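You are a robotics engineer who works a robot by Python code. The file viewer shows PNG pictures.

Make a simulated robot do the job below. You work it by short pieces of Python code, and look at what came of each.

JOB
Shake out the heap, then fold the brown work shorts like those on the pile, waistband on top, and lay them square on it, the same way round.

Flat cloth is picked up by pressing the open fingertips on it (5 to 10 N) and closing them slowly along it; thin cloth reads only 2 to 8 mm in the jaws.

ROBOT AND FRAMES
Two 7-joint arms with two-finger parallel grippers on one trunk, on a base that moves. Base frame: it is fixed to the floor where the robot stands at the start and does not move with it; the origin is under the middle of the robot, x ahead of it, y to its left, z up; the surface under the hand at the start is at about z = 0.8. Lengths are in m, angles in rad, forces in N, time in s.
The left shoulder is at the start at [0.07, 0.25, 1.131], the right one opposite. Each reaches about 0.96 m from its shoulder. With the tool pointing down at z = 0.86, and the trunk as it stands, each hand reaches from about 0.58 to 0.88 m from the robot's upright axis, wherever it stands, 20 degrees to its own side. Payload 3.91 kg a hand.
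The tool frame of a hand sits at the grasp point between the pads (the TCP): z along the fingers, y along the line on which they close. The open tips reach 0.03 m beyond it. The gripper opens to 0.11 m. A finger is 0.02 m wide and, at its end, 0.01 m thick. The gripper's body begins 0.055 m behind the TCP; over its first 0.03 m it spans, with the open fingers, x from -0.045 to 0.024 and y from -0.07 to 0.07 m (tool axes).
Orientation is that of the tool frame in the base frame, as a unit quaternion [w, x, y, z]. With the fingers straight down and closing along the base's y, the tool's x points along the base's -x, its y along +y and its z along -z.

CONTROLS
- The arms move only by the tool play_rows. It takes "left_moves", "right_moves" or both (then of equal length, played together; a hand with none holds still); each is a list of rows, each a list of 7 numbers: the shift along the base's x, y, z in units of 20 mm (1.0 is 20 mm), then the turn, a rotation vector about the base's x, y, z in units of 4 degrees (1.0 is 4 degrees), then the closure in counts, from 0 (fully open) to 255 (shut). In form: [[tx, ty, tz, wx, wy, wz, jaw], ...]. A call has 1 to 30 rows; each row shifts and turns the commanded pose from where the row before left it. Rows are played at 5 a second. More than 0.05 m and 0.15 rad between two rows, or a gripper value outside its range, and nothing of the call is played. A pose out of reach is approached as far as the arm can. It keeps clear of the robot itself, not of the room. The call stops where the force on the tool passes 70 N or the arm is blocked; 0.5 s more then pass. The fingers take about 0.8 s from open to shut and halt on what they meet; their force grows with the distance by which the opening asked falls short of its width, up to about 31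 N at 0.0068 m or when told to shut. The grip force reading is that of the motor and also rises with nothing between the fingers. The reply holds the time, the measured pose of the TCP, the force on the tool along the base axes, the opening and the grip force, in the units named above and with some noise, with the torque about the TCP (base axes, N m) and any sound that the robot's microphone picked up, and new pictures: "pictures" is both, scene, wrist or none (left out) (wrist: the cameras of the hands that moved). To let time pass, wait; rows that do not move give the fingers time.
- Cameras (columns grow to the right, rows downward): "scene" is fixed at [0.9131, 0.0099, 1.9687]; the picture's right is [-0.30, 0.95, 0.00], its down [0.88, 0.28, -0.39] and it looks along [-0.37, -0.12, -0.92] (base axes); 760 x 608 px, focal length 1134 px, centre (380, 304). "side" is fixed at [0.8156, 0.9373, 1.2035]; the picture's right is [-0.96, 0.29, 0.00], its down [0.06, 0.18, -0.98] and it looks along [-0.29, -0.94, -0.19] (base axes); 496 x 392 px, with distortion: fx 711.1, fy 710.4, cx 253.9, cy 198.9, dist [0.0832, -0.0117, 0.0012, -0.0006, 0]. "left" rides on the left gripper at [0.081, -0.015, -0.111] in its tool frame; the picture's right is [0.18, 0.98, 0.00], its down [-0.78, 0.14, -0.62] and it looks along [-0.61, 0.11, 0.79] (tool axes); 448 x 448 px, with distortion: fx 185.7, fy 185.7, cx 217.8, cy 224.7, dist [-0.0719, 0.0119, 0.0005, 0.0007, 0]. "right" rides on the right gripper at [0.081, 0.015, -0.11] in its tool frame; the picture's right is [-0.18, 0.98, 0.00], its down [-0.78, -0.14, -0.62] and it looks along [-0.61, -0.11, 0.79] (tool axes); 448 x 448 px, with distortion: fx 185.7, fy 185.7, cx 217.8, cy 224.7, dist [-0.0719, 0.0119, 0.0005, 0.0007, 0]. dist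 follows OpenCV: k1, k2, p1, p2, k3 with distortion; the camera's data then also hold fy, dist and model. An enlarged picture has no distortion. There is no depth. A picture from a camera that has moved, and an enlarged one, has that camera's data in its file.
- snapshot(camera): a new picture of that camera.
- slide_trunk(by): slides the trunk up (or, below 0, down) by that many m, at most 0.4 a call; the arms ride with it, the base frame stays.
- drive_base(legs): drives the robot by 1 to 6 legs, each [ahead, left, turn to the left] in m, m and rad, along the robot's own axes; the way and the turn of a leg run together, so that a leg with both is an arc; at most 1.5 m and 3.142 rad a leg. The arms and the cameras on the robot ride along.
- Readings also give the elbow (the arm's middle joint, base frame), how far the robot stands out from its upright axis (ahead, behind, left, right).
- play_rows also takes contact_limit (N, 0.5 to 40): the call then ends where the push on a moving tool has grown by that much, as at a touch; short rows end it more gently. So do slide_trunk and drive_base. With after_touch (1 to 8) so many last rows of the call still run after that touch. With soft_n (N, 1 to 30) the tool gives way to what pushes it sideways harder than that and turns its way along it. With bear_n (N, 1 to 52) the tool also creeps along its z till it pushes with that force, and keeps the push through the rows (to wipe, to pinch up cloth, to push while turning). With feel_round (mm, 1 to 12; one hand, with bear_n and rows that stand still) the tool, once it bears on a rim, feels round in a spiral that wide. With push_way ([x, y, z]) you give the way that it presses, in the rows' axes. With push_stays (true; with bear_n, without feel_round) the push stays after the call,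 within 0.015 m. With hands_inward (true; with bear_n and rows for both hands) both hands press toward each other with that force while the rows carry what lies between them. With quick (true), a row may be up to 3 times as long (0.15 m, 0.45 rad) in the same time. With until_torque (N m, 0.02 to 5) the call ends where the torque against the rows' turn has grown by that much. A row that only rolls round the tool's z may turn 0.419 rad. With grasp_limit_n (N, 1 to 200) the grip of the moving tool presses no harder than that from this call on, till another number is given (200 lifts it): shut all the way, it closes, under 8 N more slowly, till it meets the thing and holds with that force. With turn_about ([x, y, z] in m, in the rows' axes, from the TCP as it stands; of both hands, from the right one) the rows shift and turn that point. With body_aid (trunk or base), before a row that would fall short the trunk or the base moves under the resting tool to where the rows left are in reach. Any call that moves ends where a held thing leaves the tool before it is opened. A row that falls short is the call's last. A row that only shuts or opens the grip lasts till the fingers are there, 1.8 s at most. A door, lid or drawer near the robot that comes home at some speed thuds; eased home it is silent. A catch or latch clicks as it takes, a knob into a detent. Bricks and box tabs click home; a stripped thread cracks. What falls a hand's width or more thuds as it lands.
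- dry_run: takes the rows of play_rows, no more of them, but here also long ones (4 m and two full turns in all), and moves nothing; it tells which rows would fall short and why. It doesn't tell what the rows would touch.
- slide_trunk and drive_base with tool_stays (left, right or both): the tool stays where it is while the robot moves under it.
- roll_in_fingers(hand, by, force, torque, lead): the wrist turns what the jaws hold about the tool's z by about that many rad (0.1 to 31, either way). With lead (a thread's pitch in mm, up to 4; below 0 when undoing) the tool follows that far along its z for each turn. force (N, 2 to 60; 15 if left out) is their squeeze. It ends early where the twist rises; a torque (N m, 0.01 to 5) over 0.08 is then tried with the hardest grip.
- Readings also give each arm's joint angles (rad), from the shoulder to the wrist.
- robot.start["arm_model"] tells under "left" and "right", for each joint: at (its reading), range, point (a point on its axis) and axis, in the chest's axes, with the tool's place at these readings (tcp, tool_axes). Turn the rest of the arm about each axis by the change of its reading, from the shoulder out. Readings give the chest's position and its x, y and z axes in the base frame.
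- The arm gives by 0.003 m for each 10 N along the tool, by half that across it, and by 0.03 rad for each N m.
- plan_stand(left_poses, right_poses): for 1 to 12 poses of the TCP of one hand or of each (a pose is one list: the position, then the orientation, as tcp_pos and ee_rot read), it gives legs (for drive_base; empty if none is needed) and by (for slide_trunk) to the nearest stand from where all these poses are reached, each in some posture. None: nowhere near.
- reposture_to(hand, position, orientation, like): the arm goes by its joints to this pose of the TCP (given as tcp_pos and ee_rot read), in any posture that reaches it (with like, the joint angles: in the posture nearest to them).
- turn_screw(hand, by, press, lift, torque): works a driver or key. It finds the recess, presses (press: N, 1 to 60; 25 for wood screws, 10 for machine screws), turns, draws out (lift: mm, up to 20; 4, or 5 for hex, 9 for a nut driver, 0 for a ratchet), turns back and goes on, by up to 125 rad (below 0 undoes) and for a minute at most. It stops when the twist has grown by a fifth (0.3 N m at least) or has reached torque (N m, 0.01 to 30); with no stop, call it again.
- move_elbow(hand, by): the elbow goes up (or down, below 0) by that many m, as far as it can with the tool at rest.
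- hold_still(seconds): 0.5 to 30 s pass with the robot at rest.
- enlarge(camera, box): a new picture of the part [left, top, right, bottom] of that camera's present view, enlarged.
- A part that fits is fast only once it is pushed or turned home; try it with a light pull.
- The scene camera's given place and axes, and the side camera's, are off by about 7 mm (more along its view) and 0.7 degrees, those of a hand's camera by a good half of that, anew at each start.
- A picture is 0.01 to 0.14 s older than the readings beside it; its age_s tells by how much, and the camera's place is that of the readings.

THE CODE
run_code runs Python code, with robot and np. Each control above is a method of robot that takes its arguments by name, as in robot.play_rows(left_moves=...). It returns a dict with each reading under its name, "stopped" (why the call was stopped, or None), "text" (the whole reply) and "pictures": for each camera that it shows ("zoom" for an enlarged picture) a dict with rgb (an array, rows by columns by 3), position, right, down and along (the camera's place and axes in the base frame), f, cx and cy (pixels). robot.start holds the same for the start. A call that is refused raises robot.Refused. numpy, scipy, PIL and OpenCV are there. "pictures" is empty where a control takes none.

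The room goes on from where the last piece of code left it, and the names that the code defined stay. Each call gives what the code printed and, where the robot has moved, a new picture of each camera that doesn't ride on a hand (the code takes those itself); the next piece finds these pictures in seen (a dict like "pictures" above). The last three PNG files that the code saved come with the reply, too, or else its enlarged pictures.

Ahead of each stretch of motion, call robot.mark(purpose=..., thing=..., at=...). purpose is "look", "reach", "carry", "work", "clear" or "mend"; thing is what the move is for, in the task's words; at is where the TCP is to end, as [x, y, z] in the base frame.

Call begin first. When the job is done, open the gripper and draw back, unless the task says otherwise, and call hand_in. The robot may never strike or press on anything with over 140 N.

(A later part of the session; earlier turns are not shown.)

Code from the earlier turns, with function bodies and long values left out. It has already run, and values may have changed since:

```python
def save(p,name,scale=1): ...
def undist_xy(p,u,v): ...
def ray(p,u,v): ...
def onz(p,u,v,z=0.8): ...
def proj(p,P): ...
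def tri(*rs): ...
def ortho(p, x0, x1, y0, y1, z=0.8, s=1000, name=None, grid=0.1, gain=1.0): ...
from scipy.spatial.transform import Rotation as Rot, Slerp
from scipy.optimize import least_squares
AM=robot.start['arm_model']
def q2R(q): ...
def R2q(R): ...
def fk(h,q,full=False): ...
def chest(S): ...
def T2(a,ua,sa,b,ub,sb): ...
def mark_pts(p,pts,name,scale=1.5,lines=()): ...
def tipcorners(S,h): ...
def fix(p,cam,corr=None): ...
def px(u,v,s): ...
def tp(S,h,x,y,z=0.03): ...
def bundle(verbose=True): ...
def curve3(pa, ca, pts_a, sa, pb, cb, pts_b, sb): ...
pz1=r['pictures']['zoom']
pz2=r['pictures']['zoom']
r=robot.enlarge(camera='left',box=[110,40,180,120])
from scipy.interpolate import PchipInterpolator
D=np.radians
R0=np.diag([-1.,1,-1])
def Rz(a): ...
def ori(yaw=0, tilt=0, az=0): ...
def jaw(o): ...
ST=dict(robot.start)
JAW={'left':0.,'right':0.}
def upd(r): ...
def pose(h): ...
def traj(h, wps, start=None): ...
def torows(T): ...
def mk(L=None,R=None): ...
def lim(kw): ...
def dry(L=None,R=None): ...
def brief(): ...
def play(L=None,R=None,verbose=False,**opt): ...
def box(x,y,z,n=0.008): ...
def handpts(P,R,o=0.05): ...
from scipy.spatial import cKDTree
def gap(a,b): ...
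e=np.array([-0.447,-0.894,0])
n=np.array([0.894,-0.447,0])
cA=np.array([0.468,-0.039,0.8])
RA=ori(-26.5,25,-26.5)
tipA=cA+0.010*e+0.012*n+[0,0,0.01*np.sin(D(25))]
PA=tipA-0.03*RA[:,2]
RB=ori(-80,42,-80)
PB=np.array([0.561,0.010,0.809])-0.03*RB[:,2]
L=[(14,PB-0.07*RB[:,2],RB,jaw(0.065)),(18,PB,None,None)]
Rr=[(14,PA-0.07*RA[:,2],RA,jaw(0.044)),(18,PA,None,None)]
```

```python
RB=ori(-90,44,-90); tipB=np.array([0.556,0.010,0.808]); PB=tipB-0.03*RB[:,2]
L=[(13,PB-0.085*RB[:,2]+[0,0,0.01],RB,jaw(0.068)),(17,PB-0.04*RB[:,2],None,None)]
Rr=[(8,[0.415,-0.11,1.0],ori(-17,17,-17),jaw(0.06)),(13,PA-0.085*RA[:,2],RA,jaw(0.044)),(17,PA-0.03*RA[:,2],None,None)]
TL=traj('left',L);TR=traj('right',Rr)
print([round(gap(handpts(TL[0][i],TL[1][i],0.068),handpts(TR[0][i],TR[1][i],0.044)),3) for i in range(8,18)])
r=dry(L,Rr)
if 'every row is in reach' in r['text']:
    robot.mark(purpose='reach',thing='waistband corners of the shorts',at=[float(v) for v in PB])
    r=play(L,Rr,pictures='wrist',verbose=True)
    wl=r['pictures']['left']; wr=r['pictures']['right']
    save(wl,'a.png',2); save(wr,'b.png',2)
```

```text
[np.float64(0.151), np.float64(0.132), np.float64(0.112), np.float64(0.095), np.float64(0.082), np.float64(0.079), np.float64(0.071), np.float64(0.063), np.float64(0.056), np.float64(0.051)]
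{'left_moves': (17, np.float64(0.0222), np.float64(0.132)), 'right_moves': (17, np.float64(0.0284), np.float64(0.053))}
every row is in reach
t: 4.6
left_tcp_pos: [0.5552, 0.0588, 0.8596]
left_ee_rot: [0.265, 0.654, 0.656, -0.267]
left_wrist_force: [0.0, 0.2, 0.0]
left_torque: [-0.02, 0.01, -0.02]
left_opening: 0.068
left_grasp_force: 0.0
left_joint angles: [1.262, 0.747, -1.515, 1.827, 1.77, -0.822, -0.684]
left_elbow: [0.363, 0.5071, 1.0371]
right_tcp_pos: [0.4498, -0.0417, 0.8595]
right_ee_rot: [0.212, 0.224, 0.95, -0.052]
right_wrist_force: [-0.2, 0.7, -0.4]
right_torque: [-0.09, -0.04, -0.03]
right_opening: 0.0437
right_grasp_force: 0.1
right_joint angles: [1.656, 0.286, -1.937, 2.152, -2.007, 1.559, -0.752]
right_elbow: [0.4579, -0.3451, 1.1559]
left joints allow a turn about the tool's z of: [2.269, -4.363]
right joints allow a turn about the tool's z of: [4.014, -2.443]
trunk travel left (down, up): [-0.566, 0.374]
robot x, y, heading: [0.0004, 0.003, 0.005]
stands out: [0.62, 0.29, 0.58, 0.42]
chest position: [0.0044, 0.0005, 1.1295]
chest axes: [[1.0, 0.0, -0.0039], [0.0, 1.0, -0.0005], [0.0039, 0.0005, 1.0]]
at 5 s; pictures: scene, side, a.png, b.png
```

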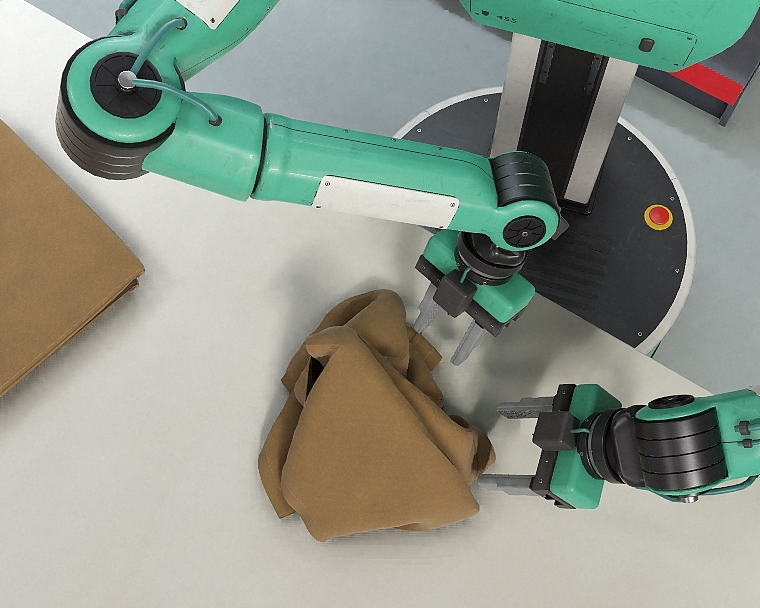

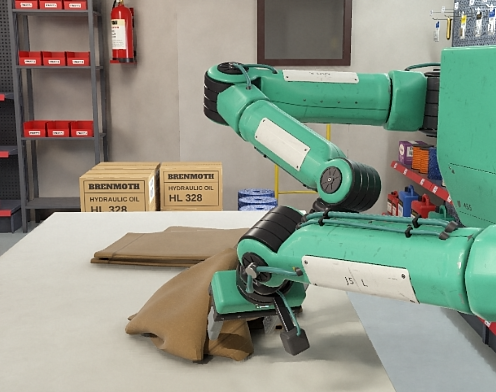

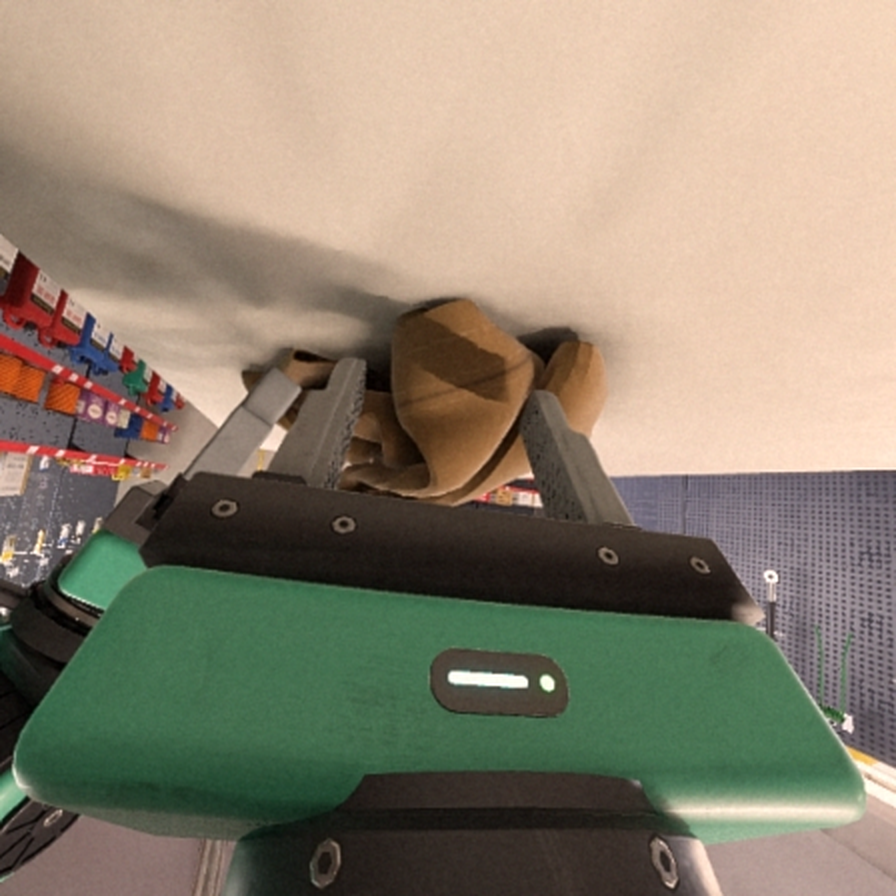

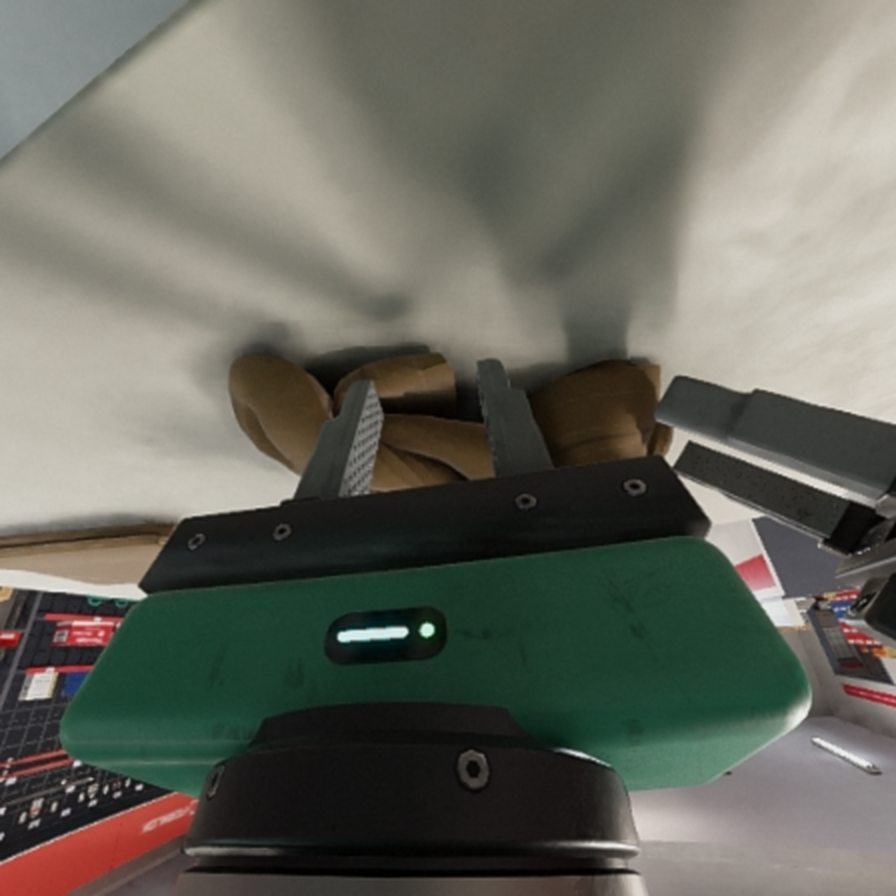

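```python
def tipoutline(P,R,o):
    return [[P+R@np.array([x,s*(o/2+t),0.03]) for x,t in((-.01,0),(.01,0),(.01,.01),(-.01,.01),(-.01,0))] for s in(1,-1)]
r=robot.enlarge(camera='left',box=[110,125,320,265]); z=r['pictures']['zoom']; zBl=z
mark_pts(fix(z,'left'),[],'a.png',2.2,tipoutline(PB,RB,0.068)+tipoutline(*pose('left'),0.068))
r=robot.enlarge(camera='right',box=[135,145,275,255]); z=r['pictures']['zoom']; zAr=z
mark_pts(fix(z,'right'),[cA+[0,0,0.009]],'b.png',2.2,tipoutline(PA,RA,0.044)+tipoutline(*pose('right'),0.044))
r=robot.enlarge(camera='scene',box=[380,300,560,520]); z=r['pictures']['zoom']
mark_pts(fix(z,'scene'),[],'c.png',1.5,tipoutline(PA,RA,0.044)+tipoutline(*pose('right'),0.044)+tipoutline(PB,RB,0.068)+tipoutline(*pose('left'),0.068));
```

```text
at 5 s; pictures: a.png, b.png, c.png
```

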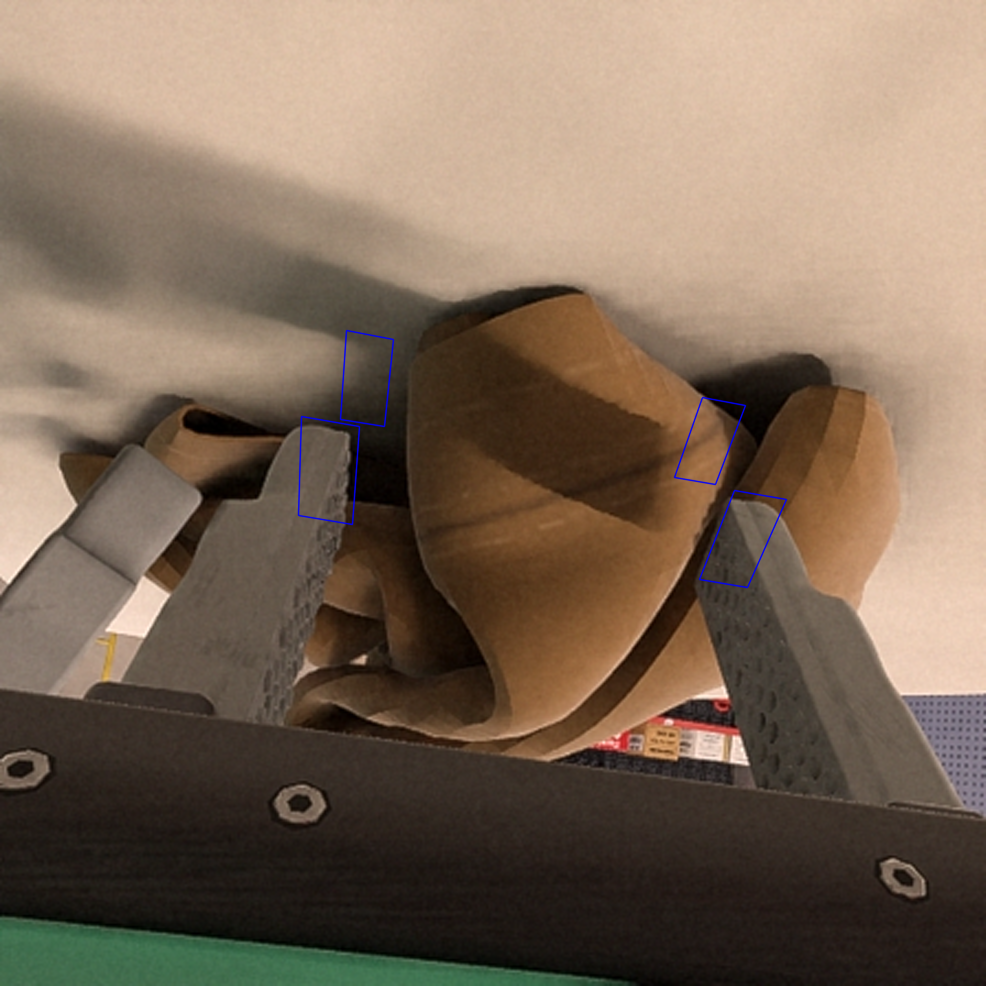

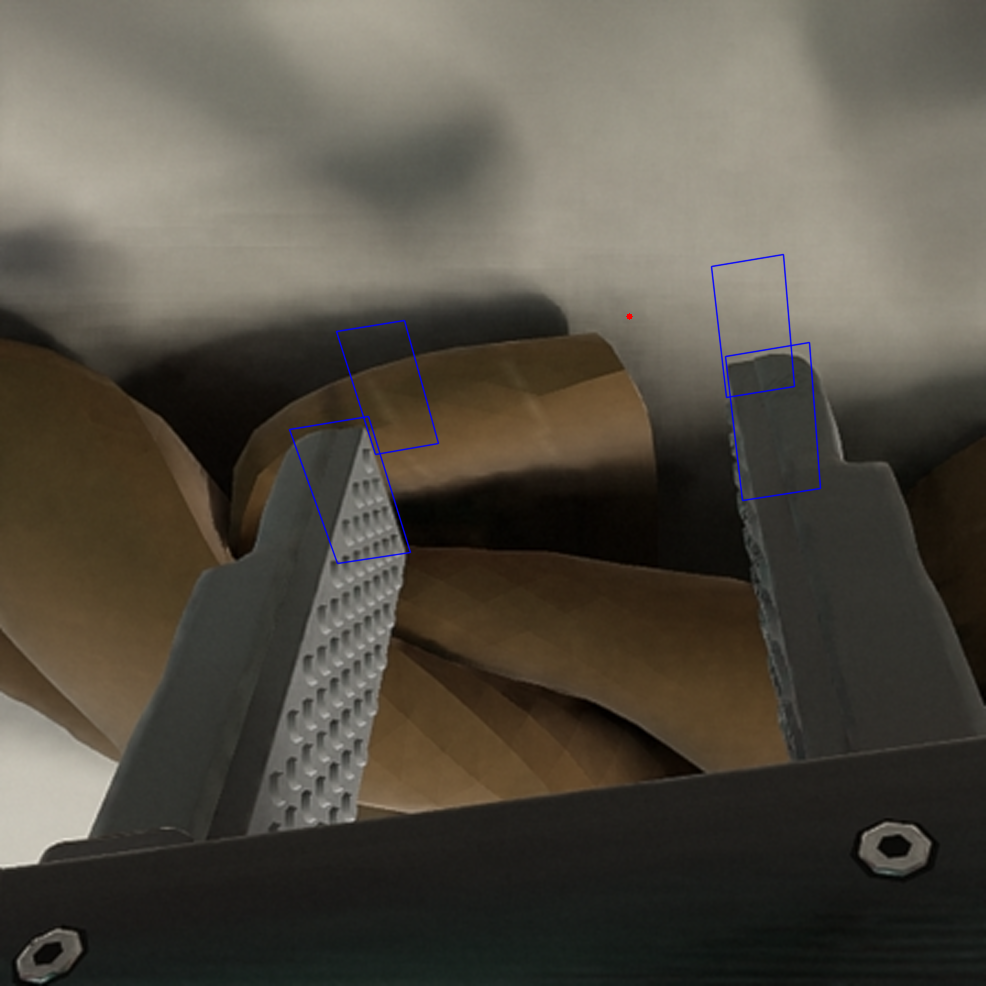

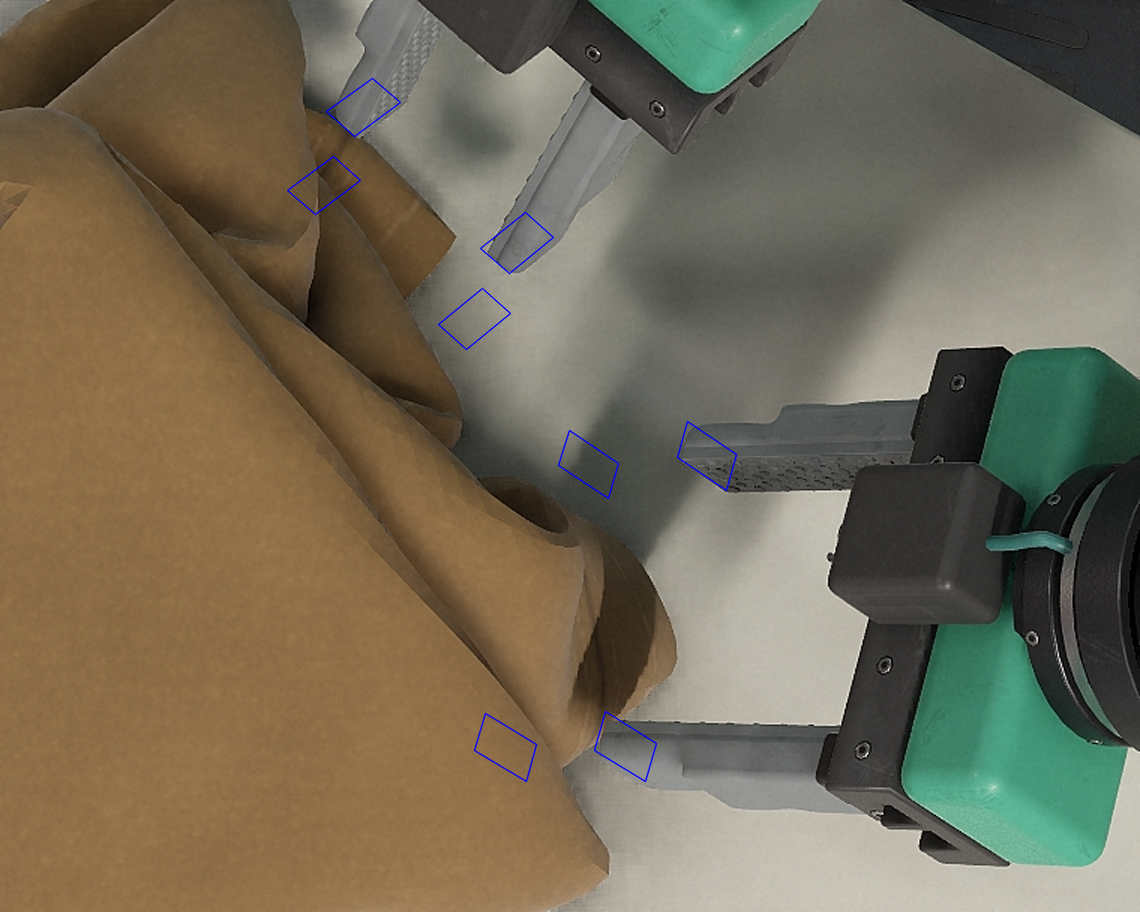

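```python
PA2=PA+0.002*e+0.005*n
PB2=PB+[-0.001,0,0]
L=[(8,PB2+[0,0,-0.002],RB,None)]
Rr=[(8,PA2+[0,0,-0.001],RA,None)]
robot.mark(purpose='reach',thing='waistband corners of the shorts',at=[float(v) for v in PB2])
r=play(L,Rr,contact_limit=5,pictures='wrist',verbose=True)
r=robot.enlarge(camera='left',box=[110,125,320,265]); save(r['pictures']['zoom'],'a.png',2)
r=robot.enlarge(camera='right',box=[135,145,275,255]); save(r['pictures']['zoom'],'b.png',2)
r=robot.enlarge(camera='scene',box=[380,300,560,520]); save(r['pictures']['zoom'],'c.png',1.5)
```

```text
t: 7.0
left_tcp_pos: [0.555, 0.035, 0.8314]
left_ee_rot: [0.267, 0.656, 0.655, -0.264]
left_wrist_force: [0.2, 0.3, 0.0]
left_torque: [-0.05, -0.01, -0.01]
left_opening: 0.068
left_grasp_force: 0.2
left_joint angles: [1.223, 0.686, -1.534, 1.792, 1.703, -0.78, -0.66]
left_elbow: [0.3729, 0.488, 1.0211]
right_tcp_pos: [0.4654, -0.0499, 0.8359]
right_ee_rot: [0.209, 0.225, 0.95, -0.049]
right_wrist_force: [0.0, 1.0, 1.0]
right_torque: [-0.13, 0.0, -0.04]
right_opening: 0.0437
right_grasp_force: 0.1
right_joint angles: [1.623, 0.311, -1.974, 2.112, -2.059, 1.511, -0.787]
right_elbow: [0.4561, -0.355, 1.1421]
left joints allow a turn about the tool's z of: [2.269, -4.363]
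right joints allow a turn about the tool's z of: [4.189, -2.443]
trunk travel left (down, up): [-0.565, 0.375]
robot x, y, heading: [0.0004, 0.003, 0.005]
stands out: [0.62, 0.29, 0.56, 0.43]
chest position: [0.0043, 0.0005, 1.1295]
chest axes: [[1.0, -0.0001, -0.0038], [0.0001, 1.0, -0.0005], [0.0038, 0.0005, 1.0]]
stopped in row 8 (right hand): the force on the tool changed by as much as was asked; the commanded pose now lies on the row's line, as far along as the tool got
at 7 s; pictures: scene, side, a.png, b.png, c.png
```

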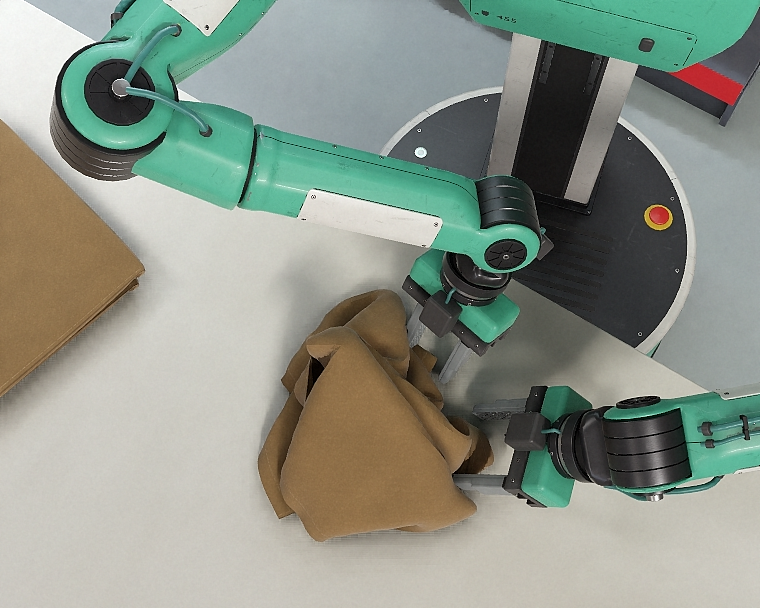

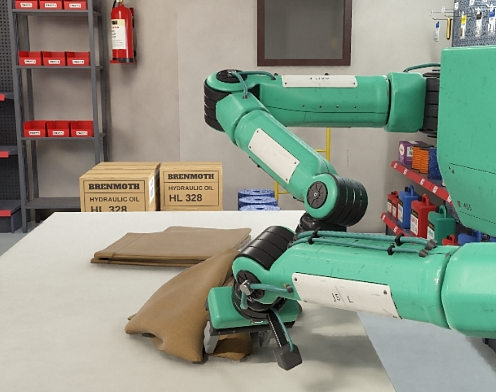

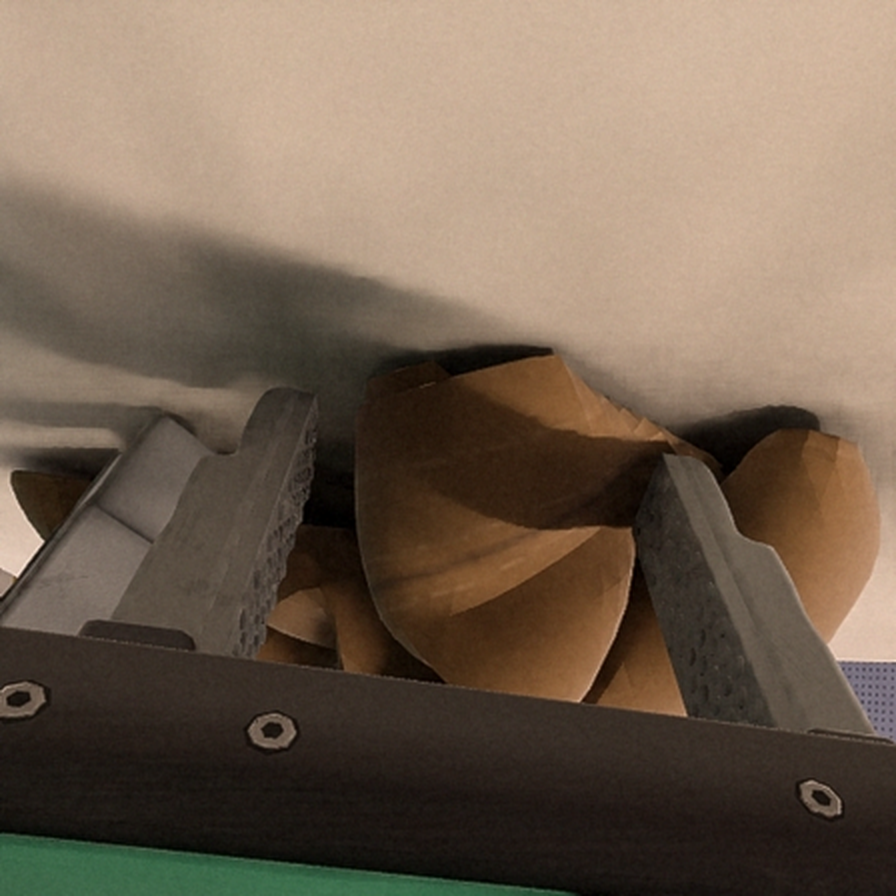

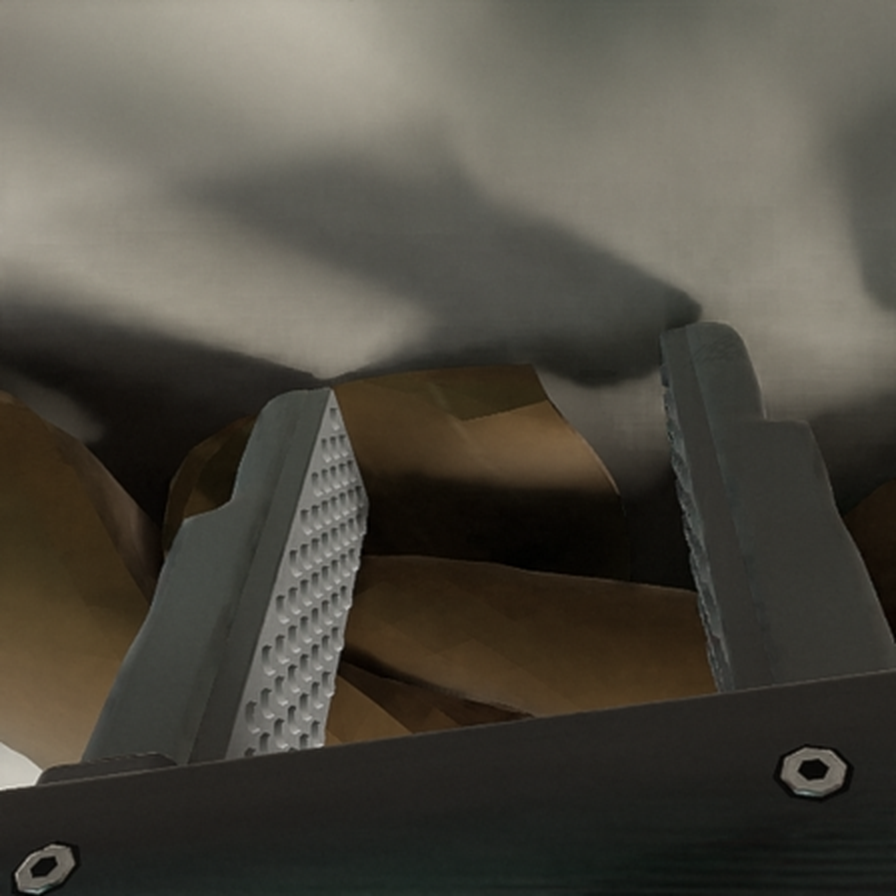

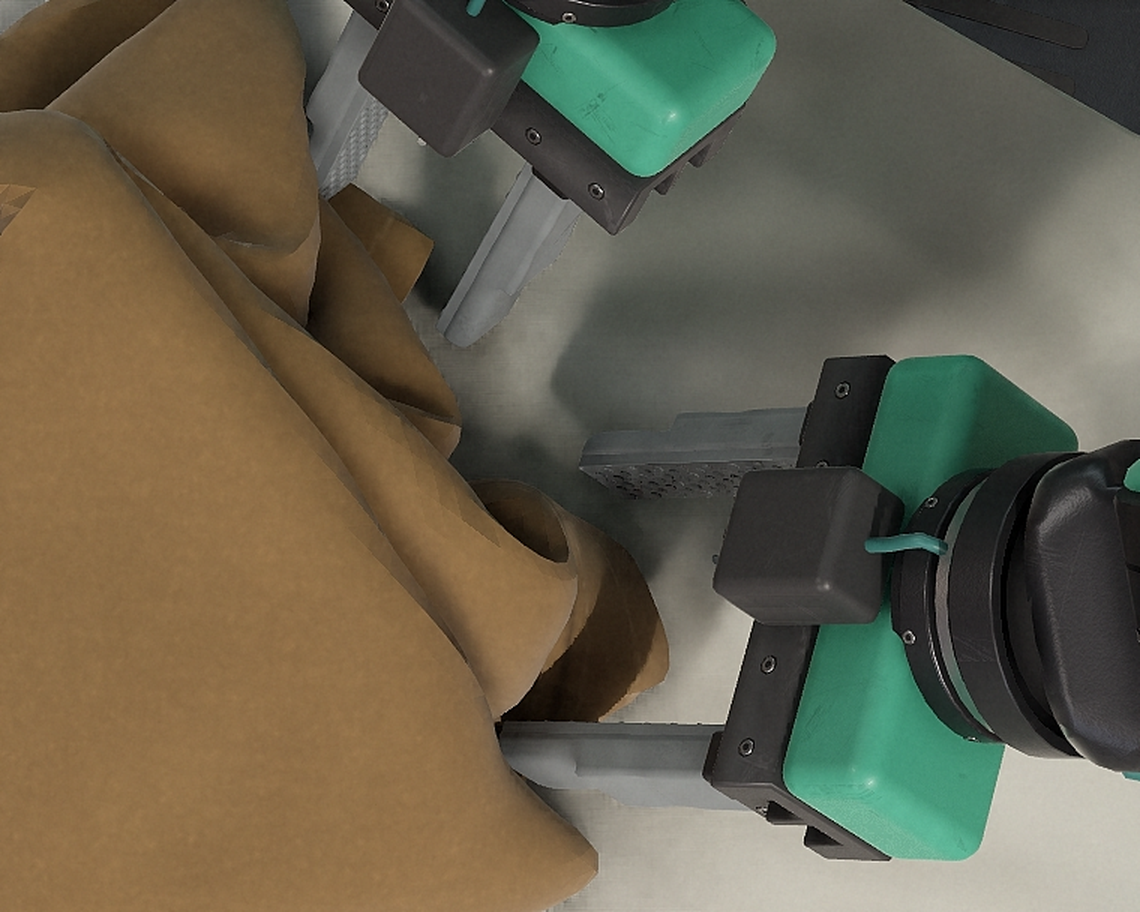

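```python
def still(js): return [[0,0,0,0,0,0,float(round(j))] for j in js]
def raw(kw,verbose=False,**opt):
    r=upd(robot.play_rows(**kw,**opt))
    for h in('left','right'):
        if h+'_moves' in kw: JAW[h]=kw[h+'_moves'][-1][6]
    print(r['text']) if verbose else brief()
    return r
def pinchrows(h,n=9,pre=2,post=2): return still([JAW[h]]*pre+list(np.linspace(JAW[h],255,n+1)[1:])+[255]*post)
robot.mark(purpose='reach',thing='waistband corners of the shorts',at=[float(v) for v in PB2])
r=raw(dict(left_moves=pinchrows('left'),right_moves=pinchrows('right')),bear_n=6,verbose=True)
r=robot.enlarge(camera='left',box=[110,125,320,265]); save(r['pictures']['zoom'],'a.png',2)
r=robot.enlarge(camera='right',box=[135,145,275,255]); save(r['pictures']['zoom'],'b.png',2)
r=robot.enlarge(camera='scene',box=[380,300,560,520]); save(r['pictures']['zoom'],'c.png',1.5)
```

```text
t: 11.3
left_tcp_pos: [0.5549, 0.0273, 0.8272]
left_ee_rot: [0.269, 0.656, 0.653, -0.264]
left_wrist_force: [-0.5, 0.7, 7.5]
left_mean force: [0.17, 0.54, 4.72]
left_torque: [-0.12, -0.03, 0.0]
left_opening: 0.0071
left_grasp_force: 31.3
left_joint angles: [1.213, 0.667, -1.534, 1.778, 1.695, -0.775, -0.66]
left_elbow: [0.376, 0.4819, 1.0159]
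right_tcp_pos: [0.4647, -0.05, 0.8356]
right_ee_rot: [0.214, 0.224, 0.95, -0.048]
right_wrist_force: [0.0, 0.3, 6.2]
right_mean force: [-0.71, -0.01, 5.91]
right_torque: [-0.17, -0.09, -0.05]
right_opening: 0.0082
right_grasp_force: 30.0
right_joint angles: [1.621, 0.309, -1.977, 2.115, -2.073, 1.513, -0.782]
right_elbow: [0.4569, -0.3539, 1.1418]
left joints allow a turn about the tool's z of: [2.269, -4.363]
right joints allow a turn about the tool's z of: [4.189, -2.443]
trunk travel left (down, up): [-0.565, 0.375]
robot x, y, heading: [0.0004, 0.003, 0.005]
stands out: [0.62, 0.29, 0.55, 0.43]
chest position: [0.0034, 0.0007, 1.1295]
chest axes: [[1.0, 0.0, -0.0029], [0.0, 1.0, -0.0006], [0.0029, 0.0006, 1.0]]
at 11 s; pictures: scene, side, a.png, b.png, c.png
```

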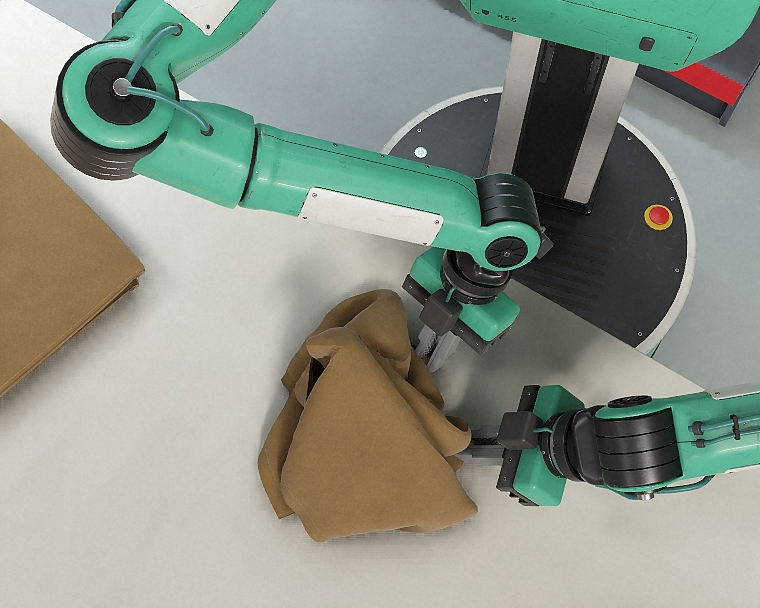

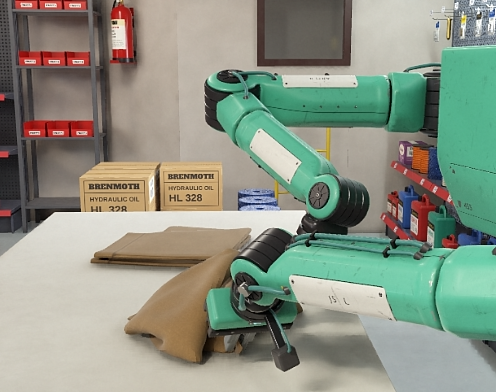

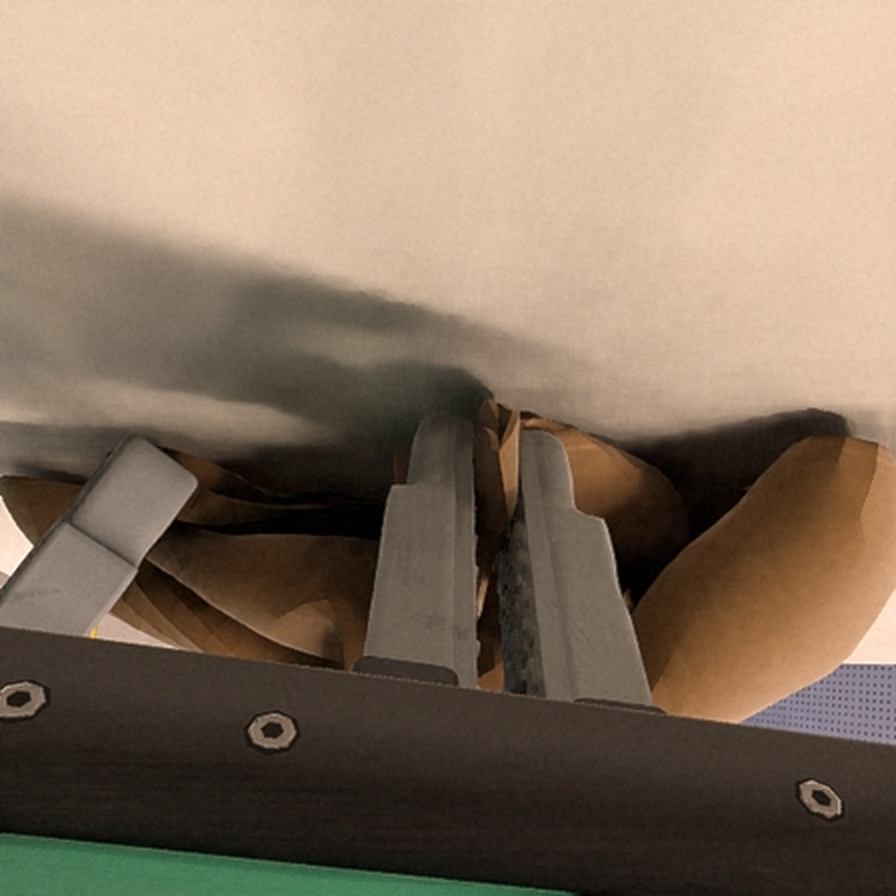

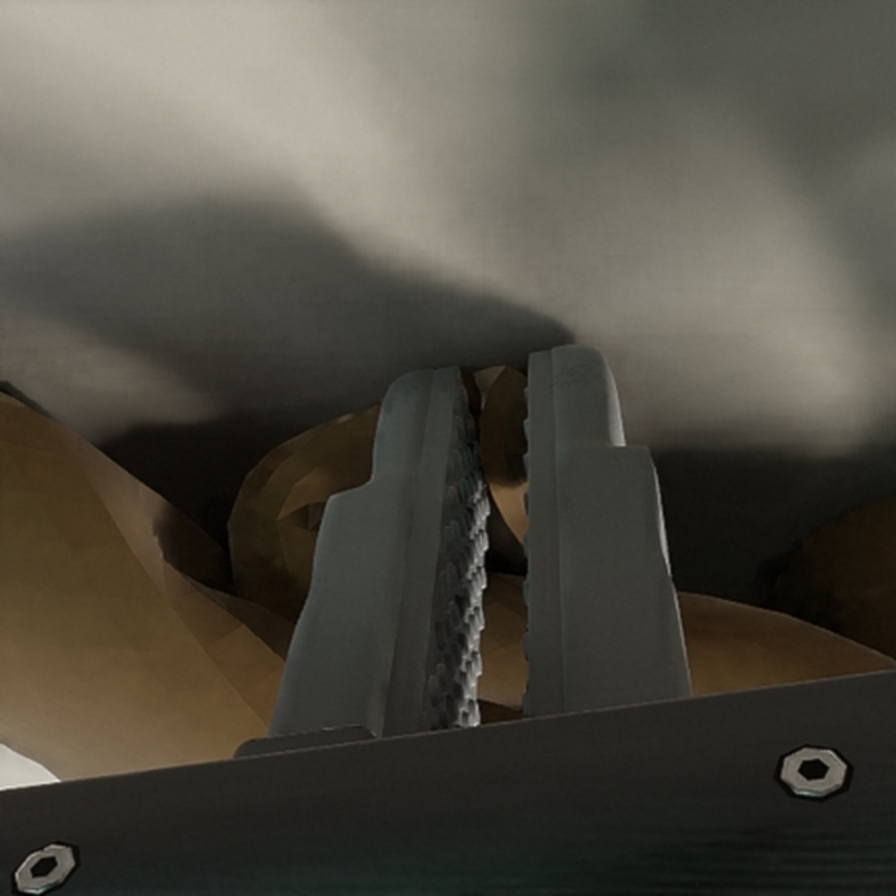

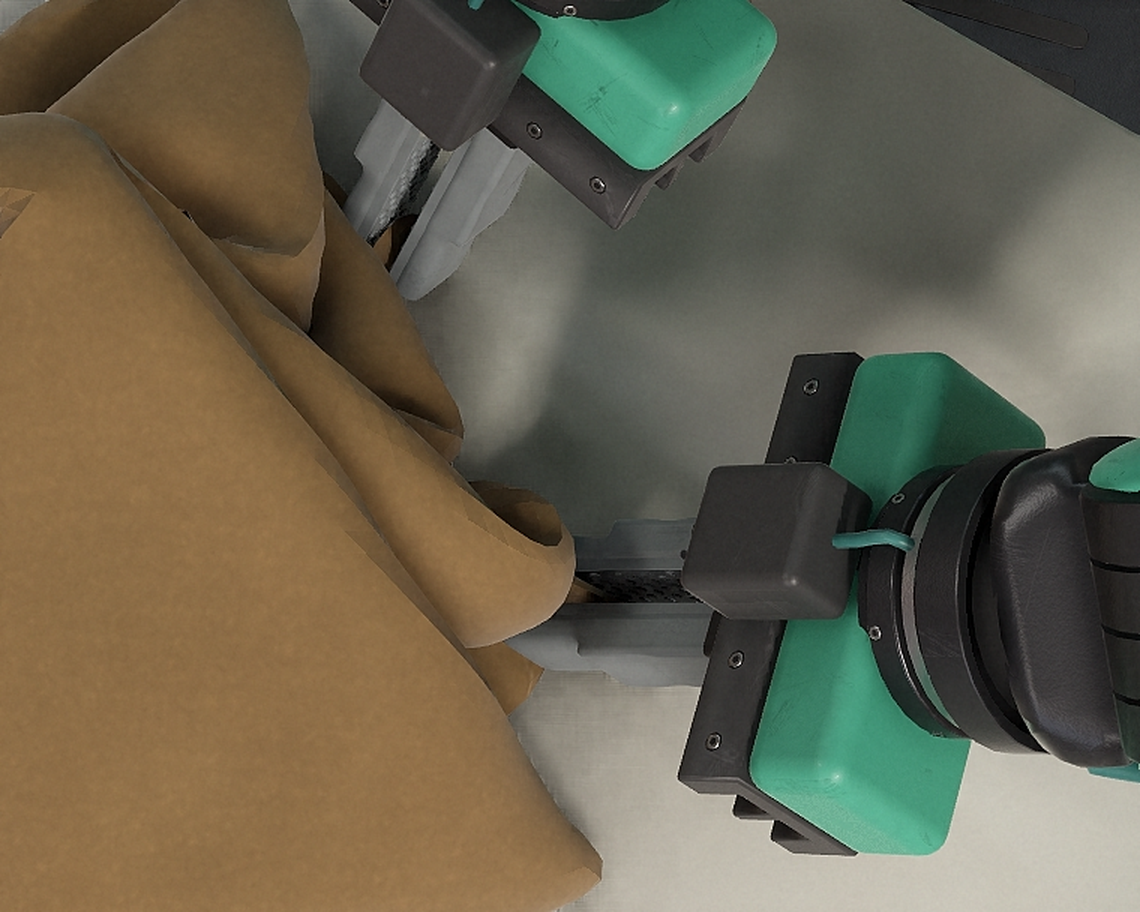

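```python
HD=-15.0
U=np.array([np.cos(D(HD)),np.sin(D(HD)),0]); V=np.array([-np.sin(D(HD)),np.cos(D(HD)),0])
def W(u,v,z): return u*U+v*V+np.array([0,0,z])
def uv(P): return np.array([P@U,P@V,P[2]])
def pitch(a): return Rot.from_rotvec(-V*D(a)).as_matrix()   # fingertips swing forward
def RL(p=0): return pitch(p)@ori(HD,0,0)
def RR(p=0,lean=20): return pitch(p)@ori(HD+90,lean,HD+90)
def drytext(L,R):
    try: return robot.dry_run(**mk(L,R))['text']
    except robot.Refused as ex: return 'REF '+str(ex)
for h in(0,0.12,0.25):
  for p in(10,35):
    vc=0.09
    def both(t,u,z,w,pp): return (t,W(u,vc+w/2,z-h),RL(pp),None),(t,W(u,vc-w/2,z-h),RR(pp),None)
    ww=[both(6,0.53,1.1+h/2,0.26,0),both(12,0.58,1.38,0.33,p),both(16,0.8,1.3,0.33,p+10),both(20,0.65,1.0,0.33,p),both(26,0.43,0.84,0.33,0)]
    print(h,p,drytext([w[0] for w in ww],[w[1] for w in ww]))
print(uv(pose('left')[0]),uv(pose('right')[0]))
```

```text
0 10 left hand would fall short: row 15, 16, 17 (row 15: the arm is stretched; short by 0.061 m and 0.035 rad; another posture of the arm reaches the last pose; with body_aid the robot looks for a place from which the rows are in reach)
right hand would fall short: row 6, 7, 8, 9, 10, 11, 12, 13, 14, 15, 16, 17, 18, 19, 20, 21, 22, 23, 24, 25, 26 (row 6: joint 7 at its end (1 is at the shoulder); short by 0.036 m and 0.209 rad; another posture of the arm reaches the last pose; with body_aid the robot looks for a place from which the rows are in reach)
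0 35 right hand would fall short: row 6, 7, 8, 9, 10, 11, 12, 13, 14, 15, 16, 17, 18, 19, 20, 21, 22, 23, 24, 25, 26 (row 6: joint 7 at its end (1 is at the shoulder); short by 0.036 m and 0.209 rad; another posture of the arm reaches the last pose; with body_aid the robot looks for a place from which the rows are in reach)
0.12 10 right hand would fall short: row 6, 7, 8, 9, 10, 11, 12, 13, 14, 15, 16, 17, 18, 19, 20, 21, 22, 23, 24, 25 (row 6: joint 7 at its end (1 is at the shoulder); short by 0.029 m and 0.227 rad; another posture of the arm reaches the last pose; with body_aid the robot looks for a place from which the rows are in reach)
0.12 35 right hand would fall short: row 6, 7, 8, 9, 10, 11, 12, 13, 14, 15, 16, 17, 18, 19, 20 (row 6: joint 7 at its end (1 is at the shoulder); short by 0.029 m and 0.227 rad; another posture of the arm reaches the last pose; with body_aid the robot looks for a place from which the rows are in reach)
0.25 10 right hand would fall short: row 6, 7, 8, 9, 10, 11, 12, 13, 14, 15, 16, 17, 18, 19, 20, 21, 22 (row 6: joint 7 at its end (1 is at the shoulder); short by 0.021 m and 0.209 rad; another posture of the arm reaches the last pose; with body_aid the robot looks for a place from which the rows are in reach)
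0.25 35 right hand would fall short: row 6, 7, 8, 9, 10, 11, 12, 13, 14, 15, 16, 17, 18 (row 6: joint 7 at its end (1 is at the shoulder); short by 0.021 m and 0.209 rad; another posture of the arm reaches the last pose; with body_aid the robot looks for a place from which the rows are in reach)
[0.529 0.17  0.827] [0.462 0.072 0.836]
at 11 s; pictures: scene, side
```

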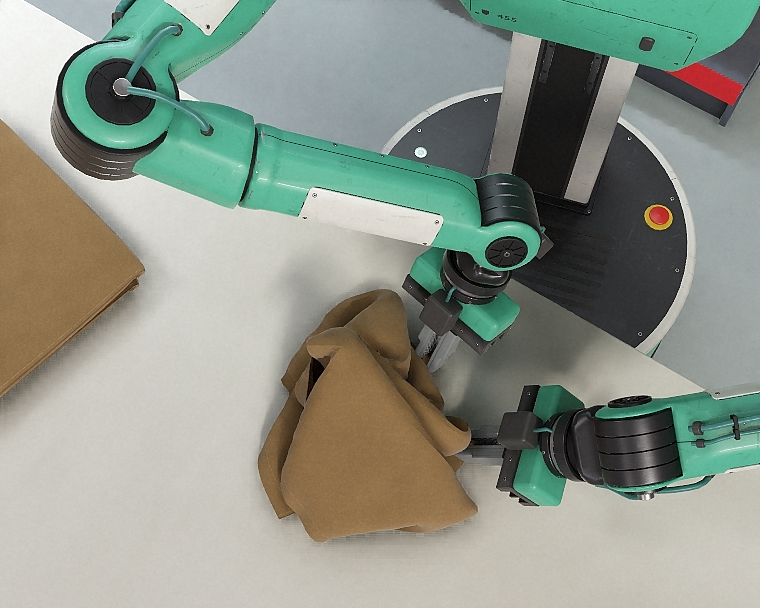

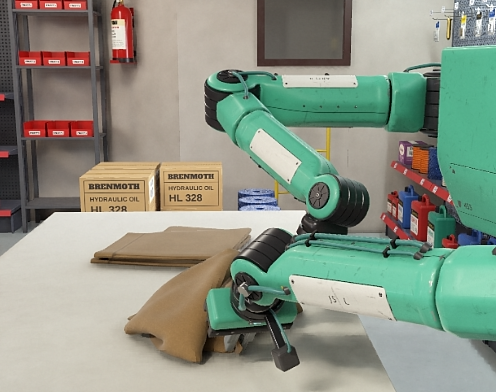

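```python
def ik(h,P,R,q0,dz=0,cC=None):
    c,C=chest(ST) if cC is None else cC; c=c+[0,0,dz]; Pl=C.T@(np.array(P)-c); Rl=C.T@R
    rg=np.array(AM[h]['range']); lo=rg[:,0]+0.06; hi=rg[:,1]-0.06; q0=np.clip(q0,lo+1e-3,hi-1e-3)
    def f(q):
        p,T=fk(h,q); return np.concatenate([(p-Pl)*100,Rot.from_matrix(T@Rl.T).as_rotvec()*20,(q-q0)*0.05,(q-(lo+hi)/2)/(hi-lo)*0.05])
    s=least_squares(f,q0,bounds=(lo,hi)); p,T,pts,ax=fk(h,s.x,True)
    return s.x,np.linalg.norm(p-Pl),np.linalg.norm(Rot.from_matrix(T@Rl.T).as_rotvec()),c+pts@C.T
def RR(p=0,lean=15,yw=50): return pitch(p)@ori(HD+yw,lean,HD+yw)
for h,p,yw,lean in((0.12,25,45,20),(0.12,25,60,10),(0.2,15,45,20),(0.2,15,60,10),(0.2,25,60,0),(0.2,25,75,0)):
    vc=0.09
    def both(t,u,z,w,pp): return (t,W(u,vc+w/2,z-h),RL(pp),None),(t,W(u,vc-w/2,z-h),RR(pp,lean,yw),None)
    ww=[both(6,0.53,1.1+h/2,0.26,0),both(12,0.58,1.38,0.33,p),both(16,0.8,1.3,0.33,p+10),both(20,0.65,1.0,0.33,p),both(26,0.43,0.84,0.33,0)]
    print(h,p,yw,lean,drytext([w[0] for w in ww],[w[1] for w in ww])[:260])
```

```text
0.12 25 45 20 every row is in reach
0.12 25 60 10 right hand would fall short: row 14, 15, 16, 17 (row 14: joint 7 at its end (1 is at the shoulder); short by 0.042 m and 0.017 rad; another posture of the arm reaches the last pose; with body_aid the robot looks for a place from which the rows are in reach)
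0.2 15 45 20 every row is in reach
0.2 15 60 10 right hand would fall short: row 14, 15, 16, 17, 18 (row 14: joint 7 at its end (1 is at the shoulder); short by 0.033 m and 0.017 rad; another posture of the arm reaches the last pose; with body_aid the robot looks for a place from which the rows are in reach
0.2 25 60 0 right hand would fall short: row 15, 16 (row 15: joint 7 at its end (1 is at the shoulder); short by 0.044 m and 0.017 rad; another posture of the arm reaches the last pose; with body_aid the robot looks for a place from which the rows are in reach)
0.2 25 75 0 right hand would fall short: row 11, 12, 13, 14, 15, 16, 17, 18, 19 (row 11: joint 7 at its end (1 is at the shoulder); short by 0.009 m and 0.017 rad; another posture of the arm reaches the last pose; with body_aid the robot looks for a place from which the r
at 11 s; pictures: scene, side
```

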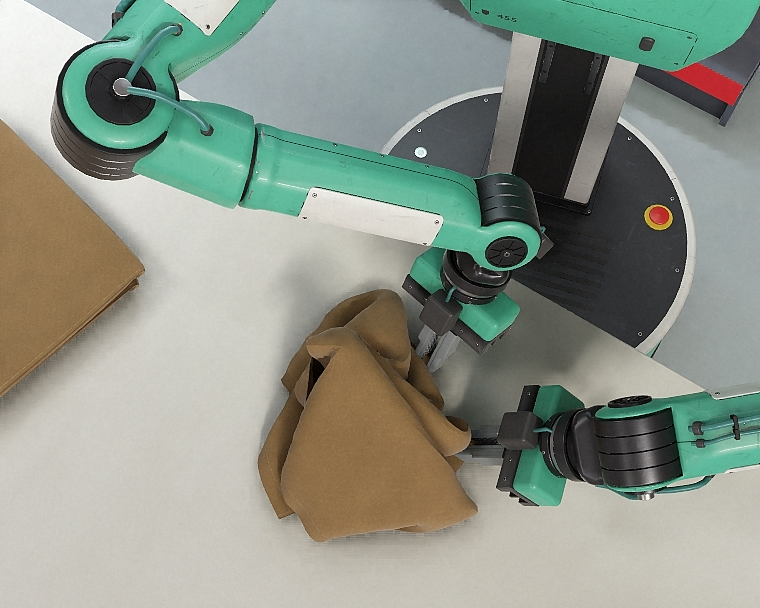

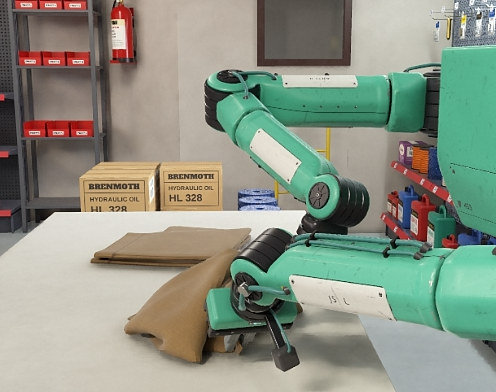

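```python
def RR(p=0,lean=20,yw=45): return pitch(p)@ori(HD+yw,lean,HD+yw)
vc=0.09
pL,rL=pose('left'); pR,rR=pose('right')
L=[(4,pL+[0,0.02,0.05],ori(-80,38,-80),None),(18,W(0.56,vc+0.11,1.2),RL(18),None)]
Rr=[(4,pR+[-0.003,-0.008,0.05],ori(-20,24,-20),None),(18,W(0.56,vc-0.11,1.2),RR(18),None)]
TL=traj('left',L);TR=traj('right',Rr)
print([float(round(gap(handpts(TL[0][i],TL[1][i],0.01),handpts(TR[0][i],TR[1][i],0.01)),3)) for i in range(0,19)])
r=dry(L,Rr)
if 'every row is in reach' in r['text']:
    robot.mark(purpose='work',thing='lift the shorts to shake them out',at=[float(v) for v in W(0.56,vc+0.11,1.37)])
    r=play(L,Rr)
    if r['stopped'] is None and min(r['left_opening'],r['right_opening'])>0.002:
        r=upd(robot.slide_trunk(by=0.17)); brief()
    save(robot.snapshot(camera='left')['pictures']['left'],'a.png',2); save(robot.snapshot(camera='right')['pictures']['right'],'b.png',2)
```

```text
[0.024, 0.028, 0.032, 0.035, 0.035, 0.033, 0.03, 0.029, 0.031, 0.035, 0.041, 0.047, 0.052, 0.059, 0.065, 0.072, 0.079, 0.087, 0.097]
{'left_moves': (18, np.float64(0.031), np.float64(0.084)), 'right_moves': (18, np.float64(0.0333), np.float64(0.065))}
every row is in reach
t 16.1 stopped None
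left [0.5921, 0.0478, 1.1958] z [ 0.29  -0.082 -0.953] F [-0.2, -0.5, -1.5] open 0.0067 grip 31.0 q [ 1.98  0.43 -1.45  1.63  1.71 -1.65  0.97]
right [0.5365, -0.1639, 1.1971] z [ 0.558  0.093 -0.825] F [-0.8, 0.0, -1.0] open 0.0081 grip 29.8 q [ 2.2   0.81 -1.64  2.08 -1.55  1.43 -2.42]
t 19.1 stopped None
left [0.593, 0.0475, 1.3652] z [ 0.29  -0.082 -0.953] F [0.3, -0.4, -1.6] open 0.0067 grip 31.1 q [ 1.98  0.43 -1.46  1.64  1.71 -1.65  0.97]
right [0.5376, -0.1646, 1.3661] z [ 0.558  0.093 -0.825] F [-0.6, 0.0, -0.8] open 0.0081 grip 30.3 q [ 2.2   0.81 -1.64  2.08 -1.55  1.43 -2.41]
at 21 s; pictures: scene, side, a.png, b.png
```

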